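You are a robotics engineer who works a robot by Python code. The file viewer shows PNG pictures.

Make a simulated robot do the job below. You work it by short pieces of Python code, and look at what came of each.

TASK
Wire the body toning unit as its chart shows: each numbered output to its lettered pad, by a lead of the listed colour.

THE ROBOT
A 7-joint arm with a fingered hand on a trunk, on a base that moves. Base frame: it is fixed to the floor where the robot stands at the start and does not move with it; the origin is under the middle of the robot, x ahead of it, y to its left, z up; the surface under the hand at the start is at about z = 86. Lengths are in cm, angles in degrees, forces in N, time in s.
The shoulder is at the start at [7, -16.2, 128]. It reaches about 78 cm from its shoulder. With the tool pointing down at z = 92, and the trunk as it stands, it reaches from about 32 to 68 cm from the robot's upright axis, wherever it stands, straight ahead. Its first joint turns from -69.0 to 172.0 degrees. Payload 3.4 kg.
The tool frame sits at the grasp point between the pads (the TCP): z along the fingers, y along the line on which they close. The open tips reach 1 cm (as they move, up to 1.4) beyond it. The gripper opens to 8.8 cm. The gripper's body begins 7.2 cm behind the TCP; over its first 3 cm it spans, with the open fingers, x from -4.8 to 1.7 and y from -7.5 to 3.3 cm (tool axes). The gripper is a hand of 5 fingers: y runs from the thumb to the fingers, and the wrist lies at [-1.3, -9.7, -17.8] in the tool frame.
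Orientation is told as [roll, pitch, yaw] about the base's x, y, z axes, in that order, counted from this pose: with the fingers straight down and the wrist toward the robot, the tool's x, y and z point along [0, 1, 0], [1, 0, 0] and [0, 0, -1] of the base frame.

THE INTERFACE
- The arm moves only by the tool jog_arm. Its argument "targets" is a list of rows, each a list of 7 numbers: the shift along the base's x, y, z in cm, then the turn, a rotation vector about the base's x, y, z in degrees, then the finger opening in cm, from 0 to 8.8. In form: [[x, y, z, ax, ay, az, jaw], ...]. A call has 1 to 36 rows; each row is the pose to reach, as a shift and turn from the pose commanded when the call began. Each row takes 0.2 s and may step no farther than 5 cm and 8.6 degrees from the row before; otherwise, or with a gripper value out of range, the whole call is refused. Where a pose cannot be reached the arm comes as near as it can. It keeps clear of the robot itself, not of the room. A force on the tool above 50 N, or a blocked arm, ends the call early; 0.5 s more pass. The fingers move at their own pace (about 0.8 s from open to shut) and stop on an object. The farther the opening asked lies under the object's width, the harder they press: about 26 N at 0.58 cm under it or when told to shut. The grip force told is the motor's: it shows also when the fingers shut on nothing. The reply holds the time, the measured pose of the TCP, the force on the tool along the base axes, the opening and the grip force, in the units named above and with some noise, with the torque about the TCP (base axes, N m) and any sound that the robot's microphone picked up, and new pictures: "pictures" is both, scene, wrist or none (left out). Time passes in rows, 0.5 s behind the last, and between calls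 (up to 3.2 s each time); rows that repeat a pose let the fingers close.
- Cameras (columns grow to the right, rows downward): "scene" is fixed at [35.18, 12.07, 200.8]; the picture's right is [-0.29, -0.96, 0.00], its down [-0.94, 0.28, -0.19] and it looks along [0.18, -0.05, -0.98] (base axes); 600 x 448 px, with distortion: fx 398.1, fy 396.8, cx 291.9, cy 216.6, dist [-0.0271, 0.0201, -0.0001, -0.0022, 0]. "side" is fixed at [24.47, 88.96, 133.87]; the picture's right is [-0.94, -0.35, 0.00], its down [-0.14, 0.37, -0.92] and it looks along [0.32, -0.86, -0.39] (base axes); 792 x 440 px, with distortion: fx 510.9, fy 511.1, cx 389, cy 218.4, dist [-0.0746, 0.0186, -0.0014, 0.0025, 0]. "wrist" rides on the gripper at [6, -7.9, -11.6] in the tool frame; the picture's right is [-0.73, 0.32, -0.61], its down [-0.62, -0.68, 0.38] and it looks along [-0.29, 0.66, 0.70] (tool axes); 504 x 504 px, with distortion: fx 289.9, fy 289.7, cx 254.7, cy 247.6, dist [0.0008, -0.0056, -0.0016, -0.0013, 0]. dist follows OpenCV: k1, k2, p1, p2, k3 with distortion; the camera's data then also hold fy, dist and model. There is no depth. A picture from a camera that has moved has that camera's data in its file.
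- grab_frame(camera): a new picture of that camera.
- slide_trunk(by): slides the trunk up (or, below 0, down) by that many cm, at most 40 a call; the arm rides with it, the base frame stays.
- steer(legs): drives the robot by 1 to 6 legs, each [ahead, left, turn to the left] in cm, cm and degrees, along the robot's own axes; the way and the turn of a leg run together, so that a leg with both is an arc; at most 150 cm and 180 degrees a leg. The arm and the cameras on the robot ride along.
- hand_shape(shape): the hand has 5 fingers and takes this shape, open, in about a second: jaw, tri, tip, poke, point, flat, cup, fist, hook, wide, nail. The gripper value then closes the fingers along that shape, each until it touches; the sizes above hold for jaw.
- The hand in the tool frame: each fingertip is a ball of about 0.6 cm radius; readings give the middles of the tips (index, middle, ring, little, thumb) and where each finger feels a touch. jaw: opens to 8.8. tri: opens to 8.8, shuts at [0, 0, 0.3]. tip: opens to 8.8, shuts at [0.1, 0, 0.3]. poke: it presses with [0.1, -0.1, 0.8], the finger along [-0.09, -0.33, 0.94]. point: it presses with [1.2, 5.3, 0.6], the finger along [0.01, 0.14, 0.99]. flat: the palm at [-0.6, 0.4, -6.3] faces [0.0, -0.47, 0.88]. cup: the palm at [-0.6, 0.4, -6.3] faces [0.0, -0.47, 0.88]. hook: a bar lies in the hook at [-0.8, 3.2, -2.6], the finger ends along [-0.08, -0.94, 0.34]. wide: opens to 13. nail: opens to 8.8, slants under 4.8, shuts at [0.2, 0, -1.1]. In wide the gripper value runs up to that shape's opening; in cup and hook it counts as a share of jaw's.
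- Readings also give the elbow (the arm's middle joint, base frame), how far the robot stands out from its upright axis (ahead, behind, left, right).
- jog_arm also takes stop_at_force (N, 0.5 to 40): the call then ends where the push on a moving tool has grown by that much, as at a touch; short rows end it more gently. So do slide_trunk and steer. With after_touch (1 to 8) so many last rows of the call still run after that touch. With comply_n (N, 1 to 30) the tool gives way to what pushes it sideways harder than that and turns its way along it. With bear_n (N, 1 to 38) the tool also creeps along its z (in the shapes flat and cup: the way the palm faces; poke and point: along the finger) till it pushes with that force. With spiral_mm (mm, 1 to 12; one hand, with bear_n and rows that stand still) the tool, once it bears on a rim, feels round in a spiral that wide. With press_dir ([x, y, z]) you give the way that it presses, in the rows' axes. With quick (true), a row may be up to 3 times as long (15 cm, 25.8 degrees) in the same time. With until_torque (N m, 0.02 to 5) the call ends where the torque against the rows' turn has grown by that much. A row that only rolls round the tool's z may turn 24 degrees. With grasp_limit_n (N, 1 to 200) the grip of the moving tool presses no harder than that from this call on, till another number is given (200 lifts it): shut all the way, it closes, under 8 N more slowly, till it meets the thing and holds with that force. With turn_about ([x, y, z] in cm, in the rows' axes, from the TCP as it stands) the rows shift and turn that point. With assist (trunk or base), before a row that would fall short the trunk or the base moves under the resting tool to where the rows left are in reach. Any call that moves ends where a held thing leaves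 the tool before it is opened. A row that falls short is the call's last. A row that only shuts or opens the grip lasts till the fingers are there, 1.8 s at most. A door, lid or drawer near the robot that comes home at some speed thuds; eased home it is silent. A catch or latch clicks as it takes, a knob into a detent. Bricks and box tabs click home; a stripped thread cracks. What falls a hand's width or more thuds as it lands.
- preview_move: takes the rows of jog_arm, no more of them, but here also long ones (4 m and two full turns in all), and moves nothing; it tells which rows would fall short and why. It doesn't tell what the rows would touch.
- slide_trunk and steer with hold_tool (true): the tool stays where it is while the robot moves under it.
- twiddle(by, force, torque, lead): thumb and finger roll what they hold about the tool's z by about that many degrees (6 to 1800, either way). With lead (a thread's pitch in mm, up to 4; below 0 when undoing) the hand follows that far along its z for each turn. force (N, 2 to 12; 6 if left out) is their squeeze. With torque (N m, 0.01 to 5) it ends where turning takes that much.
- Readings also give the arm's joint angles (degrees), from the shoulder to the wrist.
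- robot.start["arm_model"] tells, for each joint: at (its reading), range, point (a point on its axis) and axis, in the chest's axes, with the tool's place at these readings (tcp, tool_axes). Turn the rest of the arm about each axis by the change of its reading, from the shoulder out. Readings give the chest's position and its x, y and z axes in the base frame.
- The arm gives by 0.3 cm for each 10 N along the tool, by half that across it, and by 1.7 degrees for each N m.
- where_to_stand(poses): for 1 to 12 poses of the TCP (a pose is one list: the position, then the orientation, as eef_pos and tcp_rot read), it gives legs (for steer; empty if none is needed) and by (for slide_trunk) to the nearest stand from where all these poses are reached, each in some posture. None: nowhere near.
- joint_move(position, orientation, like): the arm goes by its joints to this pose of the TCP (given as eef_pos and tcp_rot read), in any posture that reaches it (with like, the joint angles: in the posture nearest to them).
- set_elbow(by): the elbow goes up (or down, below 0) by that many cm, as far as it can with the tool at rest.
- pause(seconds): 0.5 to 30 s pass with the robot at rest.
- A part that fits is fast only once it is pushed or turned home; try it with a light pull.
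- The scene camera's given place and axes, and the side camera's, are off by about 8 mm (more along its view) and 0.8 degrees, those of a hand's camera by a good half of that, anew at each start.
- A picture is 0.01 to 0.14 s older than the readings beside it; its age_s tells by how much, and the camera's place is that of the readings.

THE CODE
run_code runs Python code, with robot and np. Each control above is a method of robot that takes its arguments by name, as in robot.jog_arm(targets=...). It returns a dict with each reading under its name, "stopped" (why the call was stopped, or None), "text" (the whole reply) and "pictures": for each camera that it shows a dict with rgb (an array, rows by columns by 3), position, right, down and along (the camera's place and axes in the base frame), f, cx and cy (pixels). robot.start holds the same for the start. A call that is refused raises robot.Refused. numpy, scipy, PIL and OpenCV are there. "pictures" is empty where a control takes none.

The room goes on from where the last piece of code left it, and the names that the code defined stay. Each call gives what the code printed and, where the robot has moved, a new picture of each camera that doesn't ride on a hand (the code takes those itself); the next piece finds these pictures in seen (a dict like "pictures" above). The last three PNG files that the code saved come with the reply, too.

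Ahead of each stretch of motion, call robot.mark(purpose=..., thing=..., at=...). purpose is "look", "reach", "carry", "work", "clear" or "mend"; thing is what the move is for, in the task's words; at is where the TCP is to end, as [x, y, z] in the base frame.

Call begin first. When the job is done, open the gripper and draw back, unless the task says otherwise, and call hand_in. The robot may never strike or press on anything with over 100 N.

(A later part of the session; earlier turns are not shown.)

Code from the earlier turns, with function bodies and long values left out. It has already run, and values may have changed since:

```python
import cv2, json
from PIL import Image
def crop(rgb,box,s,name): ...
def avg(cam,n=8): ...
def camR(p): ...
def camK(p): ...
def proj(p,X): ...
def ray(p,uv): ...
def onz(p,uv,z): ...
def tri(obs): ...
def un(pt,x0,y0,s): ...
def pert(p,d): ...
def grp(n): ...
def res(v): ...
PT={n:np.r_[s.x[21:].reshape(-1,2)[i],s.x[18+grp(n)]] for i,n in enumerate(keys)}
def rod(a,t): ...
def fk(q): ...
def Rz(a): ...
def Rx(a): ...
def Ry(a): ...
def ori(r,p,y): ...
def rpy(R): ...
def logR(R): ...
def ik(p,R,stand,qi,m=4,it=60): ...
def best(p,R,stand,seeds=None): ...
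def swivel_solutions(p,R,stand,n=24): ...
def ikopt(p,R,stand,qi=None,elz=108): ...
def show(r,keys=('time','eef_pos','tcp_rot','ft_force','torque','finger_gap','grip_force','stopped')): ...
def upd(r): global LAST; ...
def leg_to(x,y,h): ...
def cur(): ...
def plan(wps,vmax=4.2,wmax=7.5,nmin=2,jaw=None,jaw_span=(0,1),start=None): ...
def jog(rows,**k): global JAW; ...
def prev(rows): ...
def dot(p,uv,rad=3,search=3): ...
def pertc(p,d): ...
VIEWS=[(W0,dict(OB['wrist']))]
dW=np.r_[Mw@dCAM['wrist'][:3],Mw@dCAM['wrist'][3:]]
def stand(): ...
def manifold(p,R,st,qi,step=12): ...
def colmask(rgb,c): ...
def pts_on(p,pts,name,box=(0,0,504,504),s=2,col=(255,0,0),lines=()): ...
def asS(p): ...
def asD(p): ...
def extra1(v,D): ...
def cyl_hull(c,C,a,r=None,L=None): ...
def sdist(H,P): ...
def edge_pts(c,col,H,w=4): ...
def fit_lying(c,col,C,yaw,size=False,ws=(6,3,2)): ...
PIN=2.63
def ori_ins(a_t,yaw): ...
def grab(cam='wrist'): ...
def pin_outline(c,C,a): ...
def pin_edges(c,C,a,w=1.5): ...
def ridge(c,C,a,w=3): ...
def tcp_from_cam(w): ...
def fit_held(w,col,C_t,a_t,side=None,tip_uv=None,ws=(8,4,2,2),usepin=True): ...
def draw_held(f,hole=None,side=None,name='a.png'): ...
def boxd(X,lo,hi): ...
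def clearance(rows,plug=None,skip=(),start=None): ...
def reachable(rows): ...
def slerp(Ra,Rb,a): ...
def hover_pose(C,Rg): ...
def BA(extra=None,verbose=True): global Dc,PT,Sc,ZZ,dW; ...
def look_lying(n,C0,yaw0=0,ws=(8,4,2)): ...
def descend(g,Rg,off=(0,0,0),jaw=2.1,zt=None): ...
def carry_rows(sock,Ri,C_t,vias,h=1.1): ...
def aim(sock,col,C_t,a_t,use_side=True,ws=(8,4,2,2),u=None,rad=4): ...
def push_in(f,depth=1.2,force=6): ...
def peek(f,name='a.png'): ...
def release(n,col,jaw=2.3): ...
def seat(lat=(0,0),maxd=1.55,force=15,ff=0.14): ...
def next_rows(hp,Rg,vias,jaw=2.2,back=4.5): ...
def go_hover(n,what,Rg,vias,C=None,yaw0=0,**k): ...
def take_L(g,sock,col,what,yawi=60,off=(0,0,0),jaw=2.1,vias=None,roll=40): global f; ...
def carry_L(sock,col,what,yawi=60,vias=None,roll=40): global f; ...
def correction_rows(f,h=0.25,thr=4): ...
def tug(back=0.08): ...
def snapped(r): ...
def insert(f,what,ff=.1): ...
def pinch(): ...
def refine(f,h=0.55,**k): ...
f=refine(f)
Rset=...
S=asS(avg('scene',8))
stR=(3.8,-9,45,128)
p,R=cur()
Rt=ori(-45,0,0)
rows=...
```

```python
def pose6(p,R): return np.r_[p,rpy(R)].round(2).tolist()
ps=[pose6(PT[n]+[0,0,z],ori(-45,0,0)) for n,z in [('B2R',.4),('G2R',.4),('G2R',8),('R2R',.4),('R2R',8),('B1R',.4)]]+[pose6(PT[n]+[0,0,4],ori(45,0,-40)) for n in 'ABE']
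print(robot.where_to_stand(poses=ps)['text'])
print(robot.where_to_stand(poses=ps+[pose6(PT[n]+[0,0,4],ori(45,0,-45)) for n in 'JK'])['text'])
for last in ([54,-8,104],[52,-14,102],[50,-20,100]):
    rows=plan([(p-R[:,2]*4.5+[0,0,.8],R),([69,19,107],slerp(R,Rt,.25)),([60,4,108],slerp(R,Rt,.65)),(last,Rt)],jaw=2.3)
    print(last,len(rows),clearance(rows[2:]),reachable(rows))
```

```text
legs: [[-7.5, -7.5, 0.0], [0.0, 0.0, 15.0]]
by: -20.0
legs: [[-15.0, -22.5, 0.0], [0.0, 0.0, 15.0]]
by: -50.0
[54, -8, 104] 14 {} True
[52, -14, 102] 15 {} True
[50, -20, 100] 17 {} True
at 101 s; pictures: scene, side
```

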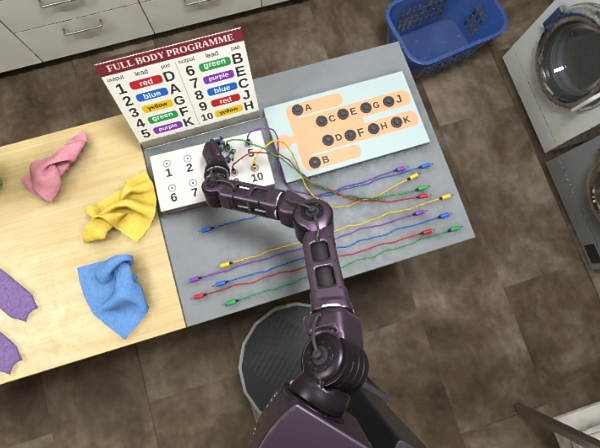

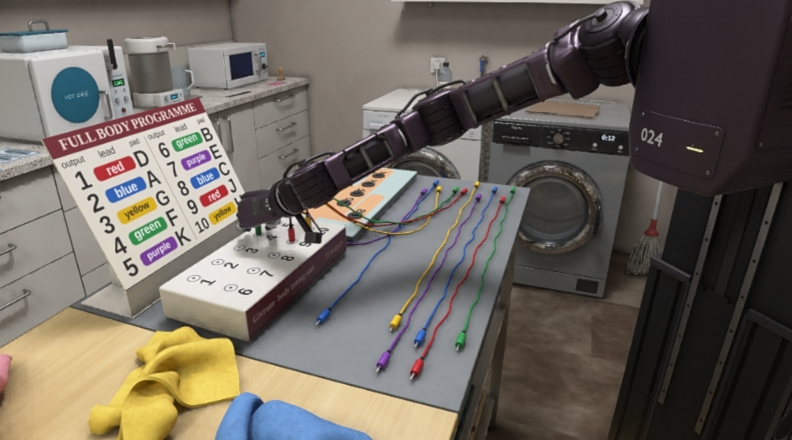

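```python
def rel(wps,start=None):
    p0,Rs=start or cur(); return [np.r_[np.array(q)-p0,np.degrees(logR(Rq@Rs.T)),2.3] for q,Rq in wps]
head=[(p-R[:,2]*4.5+[0,0,.8],R),([69,19,107],slerp(R,Rt,.25)),([60,4,108],slerp(R,Rt,.65)),([52,-14,102],Rt)]
for sh in (14,19,24):
    for n,s_,yw in [('B2R','A',-35),('G2R','B',-30),('R2R','D',-30),('P1R','K',-35),('R1R','J',-45)]:
        S_=np.array([0,sh,0]); Ri=ori(45,0,yw); C=PT[n]+S_; Hh=PT[s_]+S_
        w_=head+[(C+[0,4,8],Rt),(C+[0,0,.4],Rt),(C+[3,4,10],slerp(Rt,Ri,.15)),((C+Hh)/2+[0,0,14],slerp(Rt,Ri,.55)),(Hh+[0,0,7],Ri),(Hh+[0,0,1.5],Ri)]
        t=robot.preview_move(targets=np.array(rel(w_)).round(2).tolist())['text'].split('\n')[0]; print(sh,n,s_,t[:150])
```

```text
14 B2R A every row is in reach
14 G2R B every row is in reach
14 R2R D would fall short: row 5, 6, 7, 8 (row 5: the arm would meet the robot's body; short by 5.2 cm and 0.0 degrees; another posture of the arm reaches the 
14 P1R K every row is in reach
14 R1R J would fall short: row 9, 10 (row 9: the arm is stretched; short by 0.6 cm and 2.0 degrees; the last pose is in reach with the trunk moved by -10.0 cm;
19 B2R A would fall short: row 5, 6, 7 (row 5: the arm would meet the robot's body; short by 1.5 cm and 0.0 degrees; another posture of the arm reaches the las
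19 G2R B would fall short: row 5, 6, 7, 8, 9, 10 (row 5: the arm would meet the robot's body; short by 5.4 cm and 0.0 degrees; another posture of the arm reach
19 R2R D would fall short: row 5, 6, 7, 8 (row 5: joint 4 at its end (1 is at the shoulder); short by 7.8 cm and 0.0 degrees; another posture of the arm reache
19 P1R K every row is in reach
19 R1R J would fall short: row 10 (row 10: the arm is stretched; short by 0.6 cm and 0.0 degrees; the last pose is in reach with the trunk moved by -15.0 cm; w
24 B2R A would fall short: row 5, 6, 7 (row 5: the arm would meet the robot's body; short by 4.4 cm and 0.0 degrees; another posture of the arm reaches the las
24 G2R B would fall short: row 5, 6, 7, 8 (row 5: joint 4 at its end (1 is at the shoulder); short by 8.2 cm and 0.0 degrees; another posture of the arm reache
24 R2R D would fall short: row 5, 6, 7, 8, 9, 10 (row 5: joint 4 at its end (1 is at the shoulder); short by 10.3 cm and 0.0 degrees; another posture of the ar
24 P1R K every row is in reach
24 R1R J would fall short: row 5 (row 5: the arm would meet the robot's body; short by 2.0 cm and 0.0 degrees; another posture of the arm reaches the last pose
at 101 s; pictures: scene, side
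```

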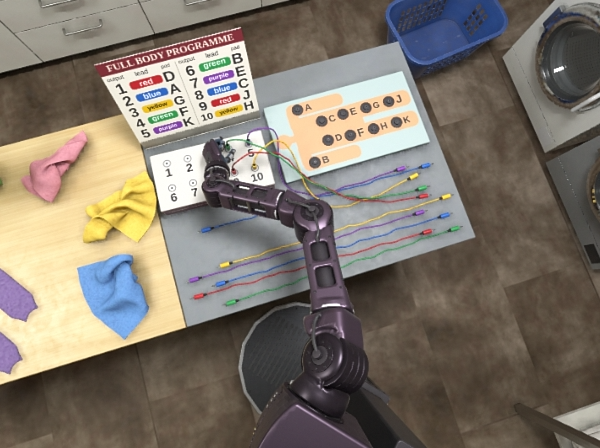

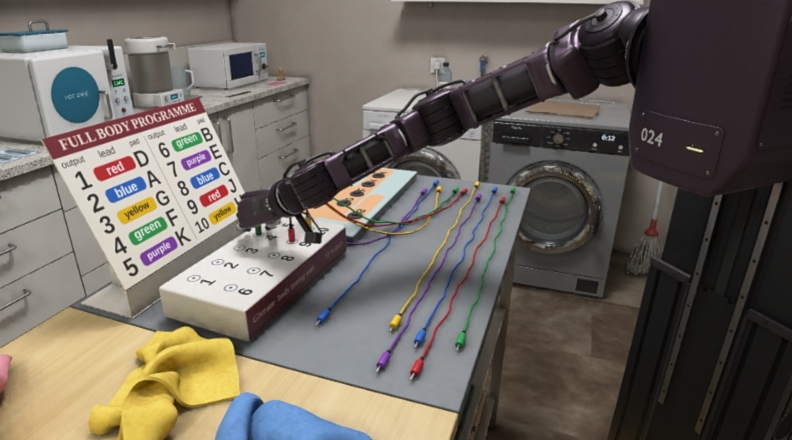

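```python
for sh in (0,4,8):
    for n,s_,yw in [('B2R','A',-45),('G2R','B',-30),('B1R','C',-45),('R2R','D',-35),('P2R','E',-50),('G1R','F',-40),('Y2R','G',-50)]:
        S_=np.array([0,sh,0]); Ri=ori(45,0,yw); C=PT[n]+S_; Hh=PT[s_]+S_
        w_=head+[(C+[0,4,8],Rt),(C+[0,0,.4],Rt),(C+[3,4,10],slerp(Rt,Ri,.15)),((C+Hh)/2+[0,0,14],slerp(Rt,Ri,.55)),(Hh+[0,0,7],Ri),(Hh+[0,0,1.5],Ri)]
        t=robot.preview_move(targets=np.array(rel(w_)).round(2).tolist())['text'].split('\n')[0]; print(sh,n,s_,t[:150])
```

```text
0 B2R A would fall short: row 10 (row 10: the arm is stretched; short by 3.2 cm and 0.0 degrees; the last pose is in reach with the trunk moved by -5.0 cm; wi
0 G2R B every row is in reach
0 B1R C every row is in reach
0 R2R D every row is in reach
0 P2R E would fall short: row 10 (row 10: the arm is stretched; short by 3.6 cm and 0.0 degrees; the last pose is in reach with the trunk moved by -5.0 cm; wi
0 G1R F every row is in reach
0 Y2R G would fall short: row 9, 10 (row 9: the arm is stretched; short by 6.5 cm and 16.0 degrees; the last pose is in reach with the trunk moved by -25.0 cm
4 B2R A would fall short: row 10 (row 10: the arm is stretched; short by 0.5 cm and 0.0 degrees; the last pose is in reach with the trunk moved by -15.0 cm; w
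4 G2R B every row is in reach
4 B1R C every row is in reach
4 R2R D every row is in reach
4 P2R E every row is in reach
4 G1R F every row is in reach
4 Y2R G would fall short: row 9, 10 (row 9: the arm is stretched; short by 2.1 cm and 5.0 degrees; the last pose is in reach with the trunk moved by -10.0 cm;
8 B2R A every row is in reach
8 G2R B every row is in reach
8 B1R C every row is in reach
8 R2R D would fall short: row 5 (row 5: the arm would meet the robot's body; short by 2.1 cm and 0.0 degrees; another posture of the arm reaches the last pose
8 P2R E every row is in reach
8 G1R F every row is in reach
8 Y2R G would fall short: row 10 (row 10: the arm is stretched; short by 2.8 cm and 0.0 degrees; the last pose is in reach with the trunk moved by -5.0 cm; wi
at 101 s; pictures: scene, side
```

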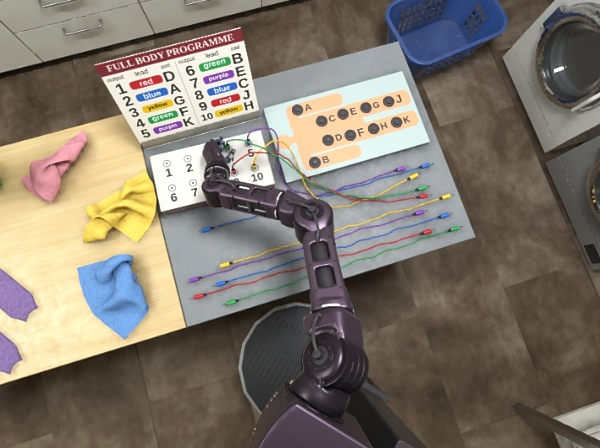

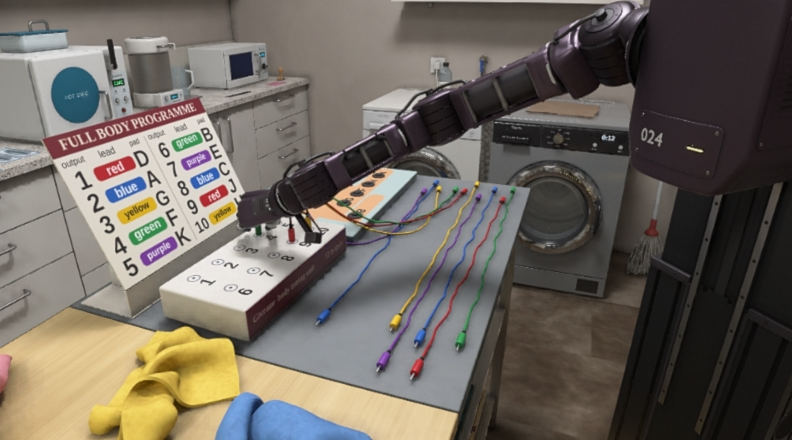

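```python
p,R=cur(); Rt=ori(-45,0,0)
rows=plan([(p-R[:,2]*4.5+[0,0,.8],R),([69,19,107],slerp(R,Rt,.25)),([60,4,109],slerp(R,Rt,.65)),([52,-14,105],slerp(R,Rt,.95)),([45,-27,98],Rt)],jaw=2.3)
print(len(rows),clearance(rows[2:]))
if reachable(rows):
    robot.mark(purpose='reach',thing='blue lead, plug for pad A',at=[41.9,-40.3,87])
    r=jog(rows); show(r); print(r['joint angles'],r['elbow'],r.get('heard'))
    r=upd(robot.steer(legs=[leg_to(3.8,7.2,42.6)])); print(r['text'])
    w=grab(); c=pertc(w,dW); pts_on(w,proj(c,[PT[n] for n in ['B2R','G2R','R2R','P2R','Y2R','B1R','K','J','H']]),'a.png')
```

```text
19 {}
time=106.4 | eef_pos=[44.79, -27.23, 98.23] | tcp_rot=[-45.3, -0.1, -0.3] | ft_force=[0.6, -0.4, 0.2] | torque=[-0.03, 0.02, -0.04] | finger_gap=2.38 | grip_force=0.1 | stopped=None
[23.4, 10.5, 112.2, 125.5, 6.7, -78.7, -97.2] [33.33, 8.1, 100.22] None
time: 108.1
eef_pos: [44.69, -34.24, 98.36]
tcp_rot: [-45.3, -0.1, -0.3]
ft_force: [-0.5, -0.6, 0.3]
torque: [-0.05, -0.01, -0.04]
finger_gap: 2.38
grip_force: 0.0
shape: tip
fingertips: [[-0.05, 1.75, 0.24], [-0.75, -0.28, -3.98], [-2.06, -0.59, -4.56], [-3.1, -0.75, -5.19], [0.02, -1.84, 0.2]]
joint angles: [23.4, 10.5, 112.1, 125.4, 6.6, -78.6, -97.2]
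elbow: [33.06, 0.89, 100.09]
trunk travel left (down, up): [-76.6, 17.4]
robot x, y, heading: [3.38, 6.75, 42.5]
stands out: [26.1, 26.1, 26.1, 60.7]
chest position: [3.65, 6.68, 128.0]
chest axes: [[0.7367, 0.6762, 0.0], [-0.6762, 0.7367, 0.0015], [0.001, -0.0011, 1.0]]
at 108 s; pictures: scene, side, a.png
```

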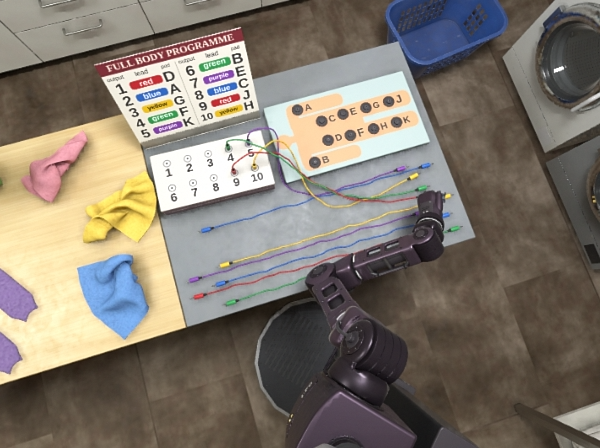

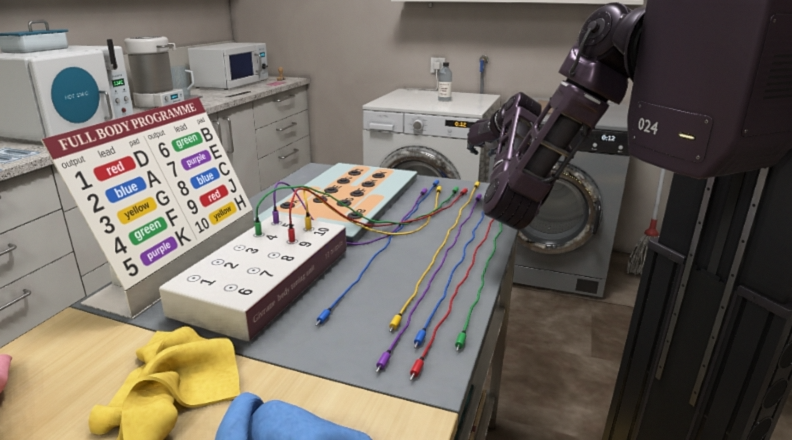

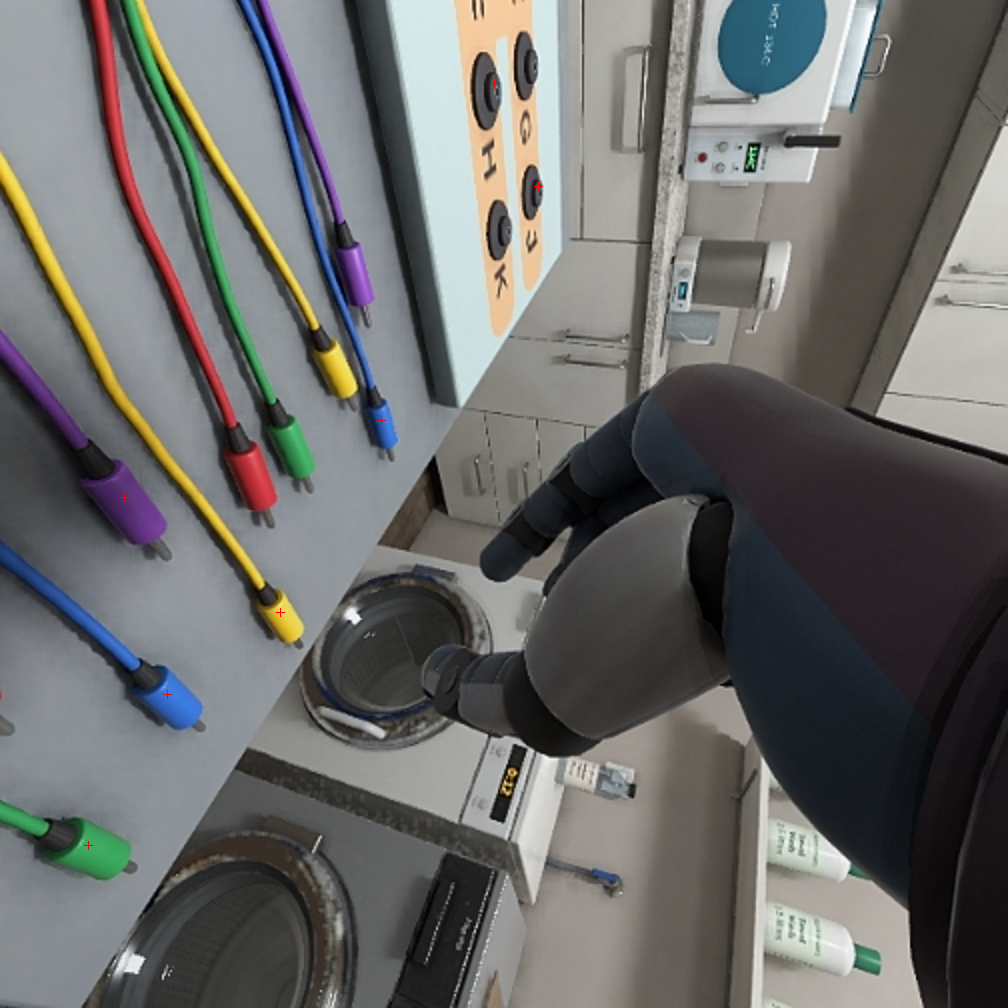

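```python
W10=avg('wrist',3); c=pertc(W10,dW); o={}
for n in ['B2R','G2R','P2R','Y2R','B1R']:
    ff_=fit_lying(c,n[0],PT[n],0); print(n,ff_[0],round(ff_[1],1),ff_[5],PT[n]); o[n]=proj(c,ff_[0])[0]
pts_on(W10,[],'a.png',(225,5,285,140),8)
Rg=ori(-45,0,0); hp=hover_pose(PT['B2R'],Rg); rows=plan([(hp,Rg)],vmax=2.5); print(clearance(rows),reachable(rows))
```

```text
B2R [ 41.84 -40.56  86.61] -0.3 75 [ 41.86 -40.33  86.61]
G2R [ 37.19 -41.95  86.61] 0.8 92 [ 37.26 -41.77  86.61]
P2R [ 44.82 -33.64  86.61] -0.0 86 [ 44.86 -33.43  86.61]
Y2R [ 47.15 -43.14  86.61] -0.1 54 [ 47.13 -42.83  86.61]
B1R [ 57.96 -40.52  86.61] -1.4 35 [ 58.04 -40.37  86.61]
{} True
at 108 s; pictures: scene, side, a.png
```

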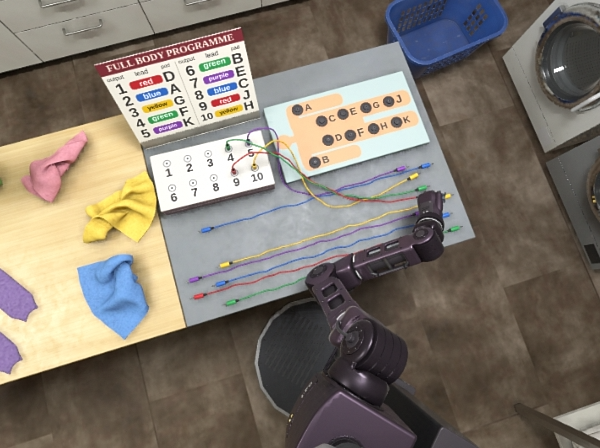

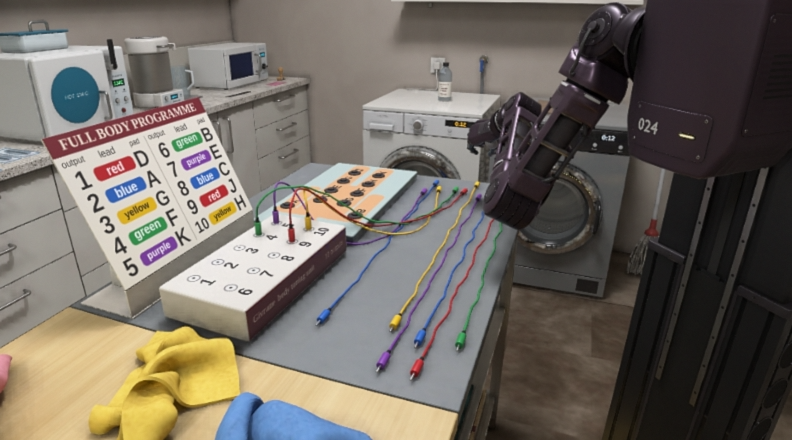

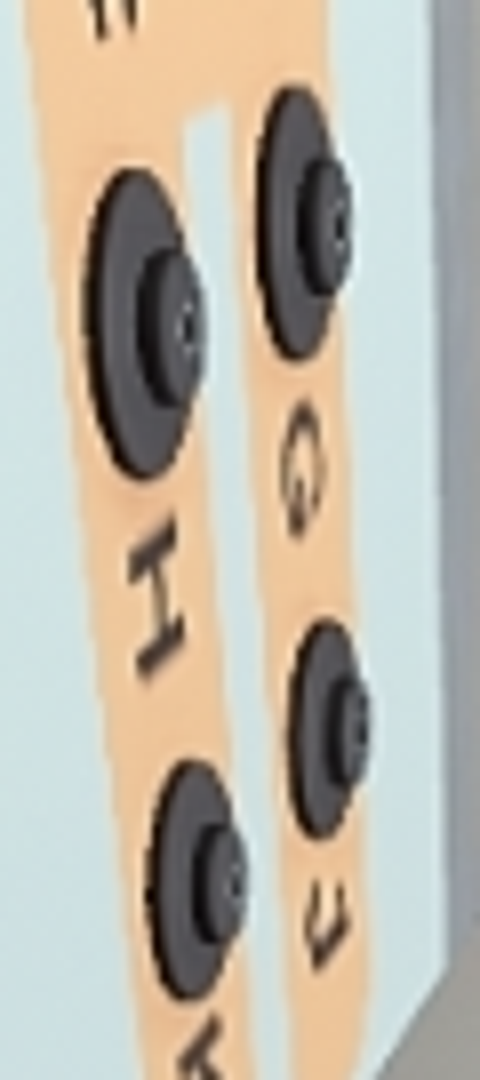

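```python
for n,pt in {'H':(188,325),'G':(338,224),'K':(236,881),'J':(363,729)}.items(): o[n]=np.array(un(pt,225,5,8))
VIEWS.append((W10,o)); BA()
for n in list('ABCDEFGHJK')+['B2R','5']: print(n,PT[n],end='; ')
hp=hover_pose(PT['B2R'],Rg); rows=plan([(hp,Rg)],vmax=2.5)
r=jog(rows); show(r); print(r['joint angles'],r['elbow'])
g=look_lying('B2R',PT['B2R'])
```

```text
cost 43.957927321751434 
 [[-1.44 -0.72  0.51 -0.93  0.09 -0.12]
 [ 0.08  0.38 -0.32  0.22  0.13 -0.75]
 [ 0.38  0.05  0.17 -0.    0.03  0.  ]] [86.62 92.15 88.93]
[0.13, 0.15, 0.16, 0.15, 0.12, 0.02, 0.08, 0.01, 0.09, 0.18]
[[ 0.05  0.04 -0.   -0.02  0.03 -0.08]
 [ 0.01  0.09  0.01 -0.11  0.03 -0.04]
 [-0.07 -0.02  0.05  0.02 -0.03  0.1 ]
 [ 0.03 -0.02  0.02  0.02  0.02 -0.01]
 [ 0.02 -0.08 -0.08  0.    0.01  0.07]
 [-0.    0.01 -0.   -0.01 -0.   -0.  ]
 [ 0.01  0.04  0.02 -0.03 -0.   -0.01]
 [-0.02 -0.06 -0.01  0.12 -0.05 -0.04]]
A [85.44 -8.14 88.93]; B [68.01 -8.11 88.93]; C [ 79.93 -14.08  88.93]; D [ 73.5  -14.04  88.93]; E [ 80.32 -20.94  88.93]; F [ 73.11 -20.98  88.93]; G [ 80.3  -28.44  88.93]; H [ 73.12 -28.42  88.93]; J [ 80.33 -35.87  88.93]; K [ 73.17 -35.91  88.93]; B2R [ 41.73 -40.41  86.62]; 5 [77.69  9.27 92.15]; time=110.3 | eef_pos=[41.34, -38.77, 89.49] | tcp_rot=[-45.0, -0.1, -0.1] | ft_force=[0.2, -0.7, 0.9] | torque=[0.03, -0.02, 0.01] | finger_gap=2.38 | grip_force=0.1 | stopped=None
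[14.5, 8.2, 121.7, 107.8, 20.6, -64.3, -104.5] [28.56, -1.3, 98.47]
B2R at [ 41.81 -40.47  86.62] yaw -0.9 inliers 55 expected [ 41.73 -40.41  86.62]
at 110 s; pictures: scene, side, a.png
```

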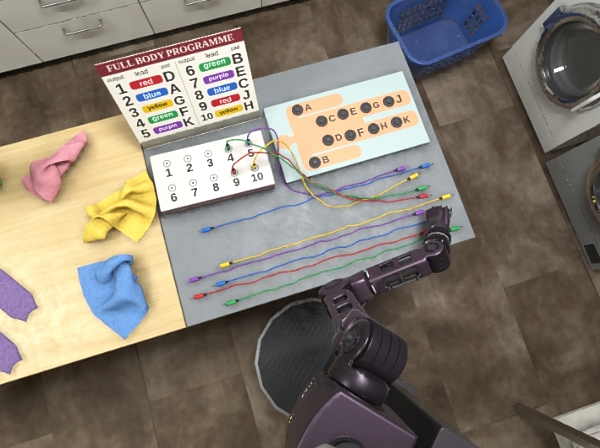

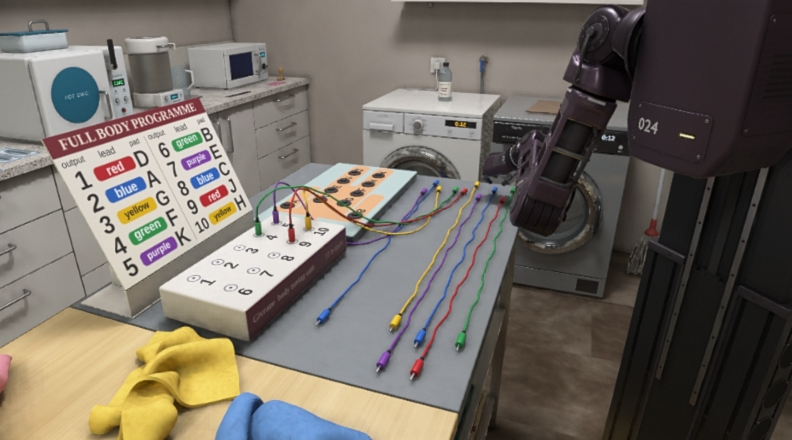

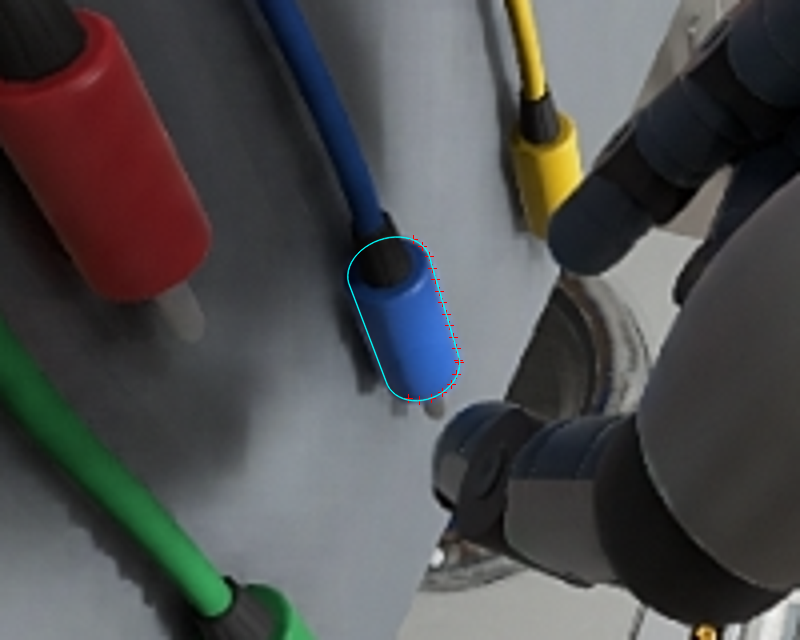

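```python
def colmask(rgb,c):
    a=np.clip(np.asarray(rgb),0,255).astype(np.uint8); h=cv2.cvtColor(a,cv2.COLOR_RGB2HSV).astype(int); H,S,V=h[...,0],h[...,1],h[...,2]
    return {'P':(H>130)&(H<152)&(S>85)&(V>35),'B':(H>103)&(H<120)&(S>135)&(V>40),'Y':(H>16)&(H<32)&(S>140)&(V>55),'G':(H>55)&(H<82)&(S>90)&(V>35),'R':((H>171)|(H<5))&(S>130)&(V>45)}[c]
Rg=ori(-45,0,g['yaw']); r=descend(g,Rg,jaw=2.3,zt=86.97)
if abs(r['eef_pos'][2]-86.97)<.2:
    w1=grab(); print(pinch()); w2=grab()
    Image.fromarray(np.hstack([pts_on(x,[],None,(180,230,300,360),5) for x in (w1,w2)])).save('a.png')
```

```text
time=112.5 | eef_pos=[41.81, -40.35, 86.8] | tcp_rot=[-45.0, 0.1, -0.6] | ft_force=[0.0, -0.7, 1.3] | torque=[0.0, 0.02, -0.03] | finger_gap=2.39 | grip_force=0.1 | stopped=None
touch [[0.15, 1.85, 1.01], None, None, None, [0.28, -2.11, 0.98]] None
time=113.2 | eef_pos=[41.91, -40.28, 86.99] | tcp_rot=[-45.0, 0.0, -0.6] | ft_force=[2.0, -0.4, 1.8] | torque=[-0.02, -0.08, -0.03] | finger_gap=1.06 | grip_force=0.1 | stopped=None
touch [[0.19, 1.31, 1.1], None, None, None, None] [0.0, 1.18, 0.38] [0.06, -1.3, 0.2]
True
at 113 s; pictures: scene, side, a.png
```

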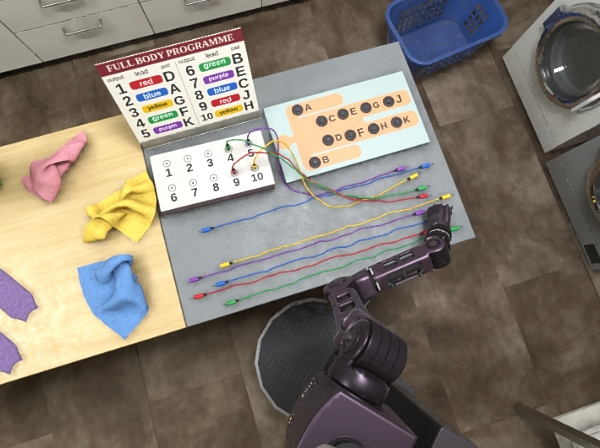

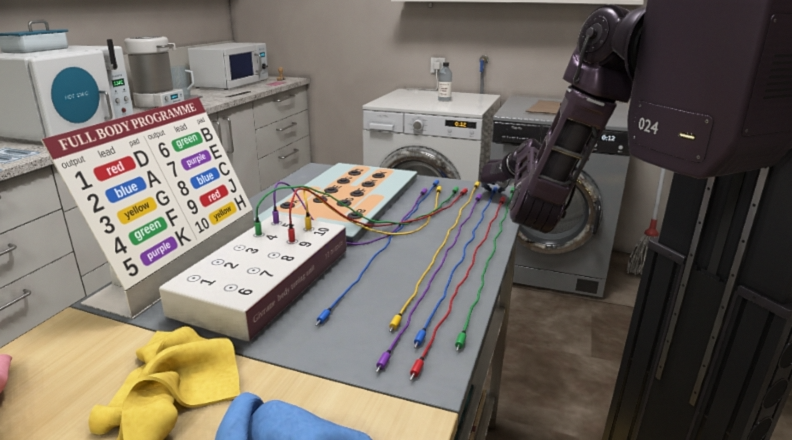

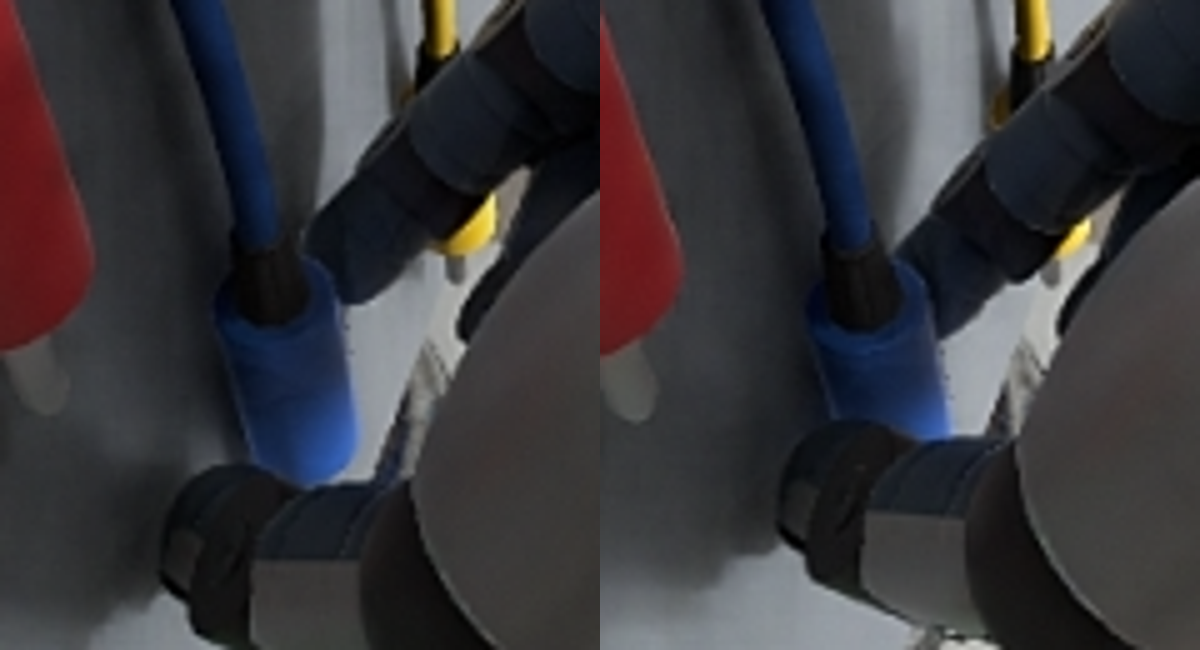

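```python
r=jog([[0,0,0,0,0,0,0]]*2); show(r); print(r.get('touch'),r['fingertips'][0],r['fingertips'][4])
w2=grab(); c=pertc(w2,dW); ff_=fit_lying(c,'B',g['C'],0,ws=(5,3,2)); pc,Rc=tcp_from_cam(w2)
print(ff_[:2],ff_[5],'C_t',Rc.T@(ff_[0]-pc))
pts_on(w2,ff_[4],'a.png',(180,230,300,360),6,lines=[ff_[3]])
```

```text
time=114.1 | eef_pos=[41.9, -40.29, 87.01] | tcp_rot=[-45.0, -0.2, -0.5] | ft_force=[0.0, -1.3, 2.9] | torque=[-0.05, -0.03, 0.03] | finger_gap=0.37 | grip_force=26.1 | stopped=None
[[0.11, 0.62, 0.4], None, None, None, [0.07, -0.67, 0.2]] [0.08, 0.73, 0.36] [-0.08, -0.95, 0.2]
(array([ 41.7 , -40.27,  86.62]), np.float64(-3.3219293169731254)) 13 C_t [ 0.2  -0.17  0.33]
at 114 s; pictures: scene, side, a.png
```

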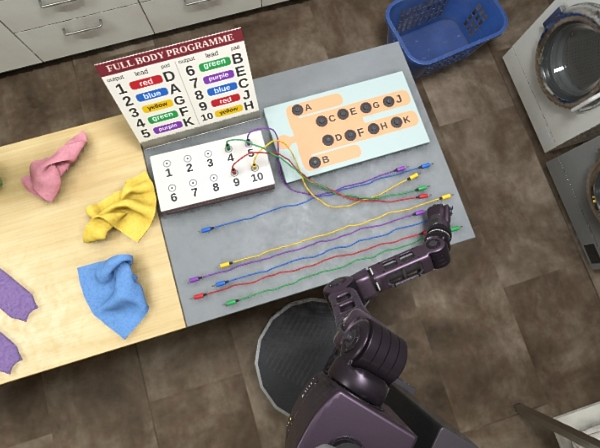

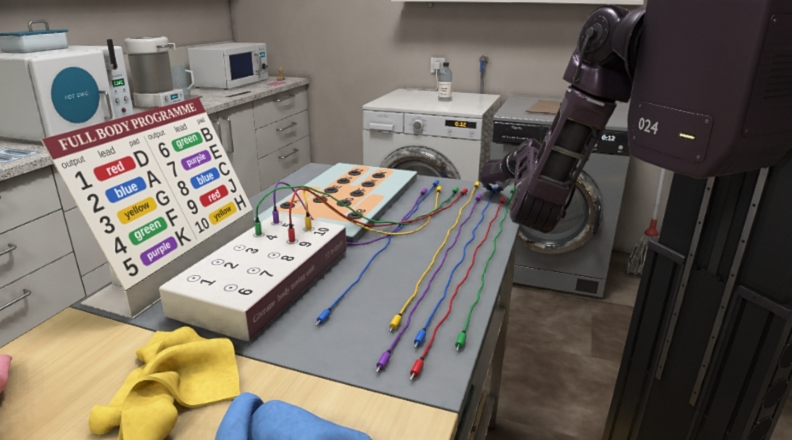

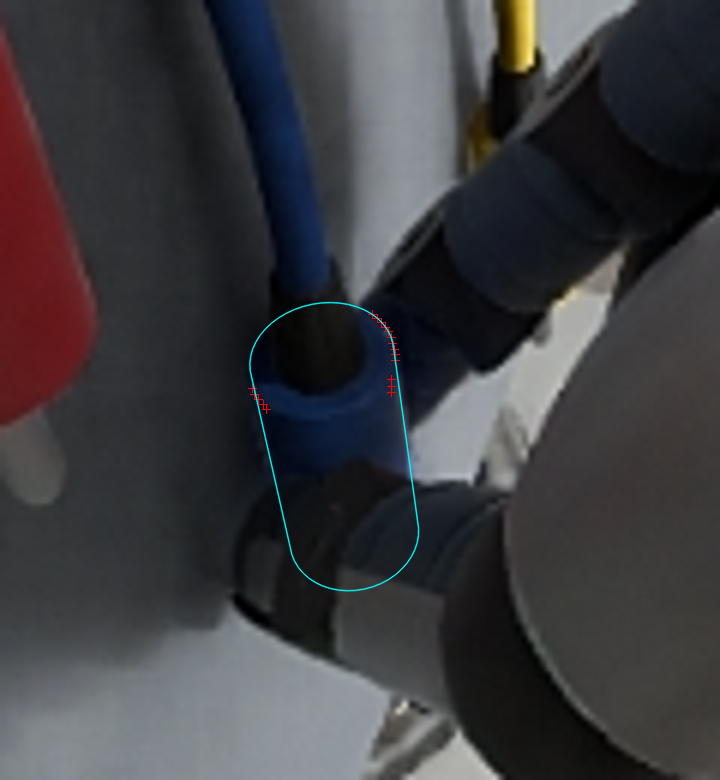

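```python
def carry_R(sock,col,what,yawi,vias,short=2.8,h=1.6):
    robot.mark(purpose='carry',thing=what,at=(PT[sock]+[0,0,1.4]).round(1).tolist())
    a_t=np.array([-.707,0,.707]); C_t=np.array([.05,-.15,.3]); Ri=ori_ins(a_t,yawi); p,R=cur(); S=PT[sock]
    hd=np.r_[Ri[:2,2],0]; hd/=np.linalg.norm(hd); pi=S+[0,0,h+PIN]-hd*short-Ri@C_t
    wps=[(np.array(v[0],float),slerp(R,Ri,v[1])) for v in vias]+[(pi+[0,0,3]-hd*1.5,slerp(R,Ri,.96)),(pi,Ri)]
    rows=plan(wps,vmax=3.5,wmax=7); cl=clearance(rows[3:],(C_t,a_t)); print(len(rows),cl)
    if reachable(rows) and all(v[0]>.3 for v in cl.values()):
        r=jog(rows); show(r); print(r['joint angles'],r['elbow'],r.get('heard')); return True
    print('NOT MOVED'); return False
p=cur()[0]
if carry_R('A','B','blue lead, plug to pad A',-55,[(p+[0,.4,2.5],0),(p+[4,6,9.5],.12),([58,-23,103],.45),([73,-14,102],.8)]):
    w=avg('wrist',1); c=pertc(w,dW); pts_on(w,proj(c,[PT[n] for n in 'ABCDE']),'a.png')
    pts_on(w,proj(c,[PT[n] for n in 'A']),'b.png',(150,230,300,380),6)
    d=asD(avg('side',8)); pts_on(d,proj(d,PT['A']),'c.png',(260,160,350,230),10)
```

```text
20 {}
time=119.7 | eef_pos=[82.96, -10.03, 93.32] | tcp_rot=[44.8, 0.2, -54.6] | ft_force=[0.1, -0.5, -0.1] | torque=[-0.05, 0.0, -0.02] | finger_gap=0.4 | grip_force=11.8 | stopped=None
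[12.8, 46.2, 15.2, 56.8, 9.9, -37.7, 94.3] [40.08, -12.1, 108.21] None
at 120 s; pictures: scene, side, a.png, b.png, c.png
```

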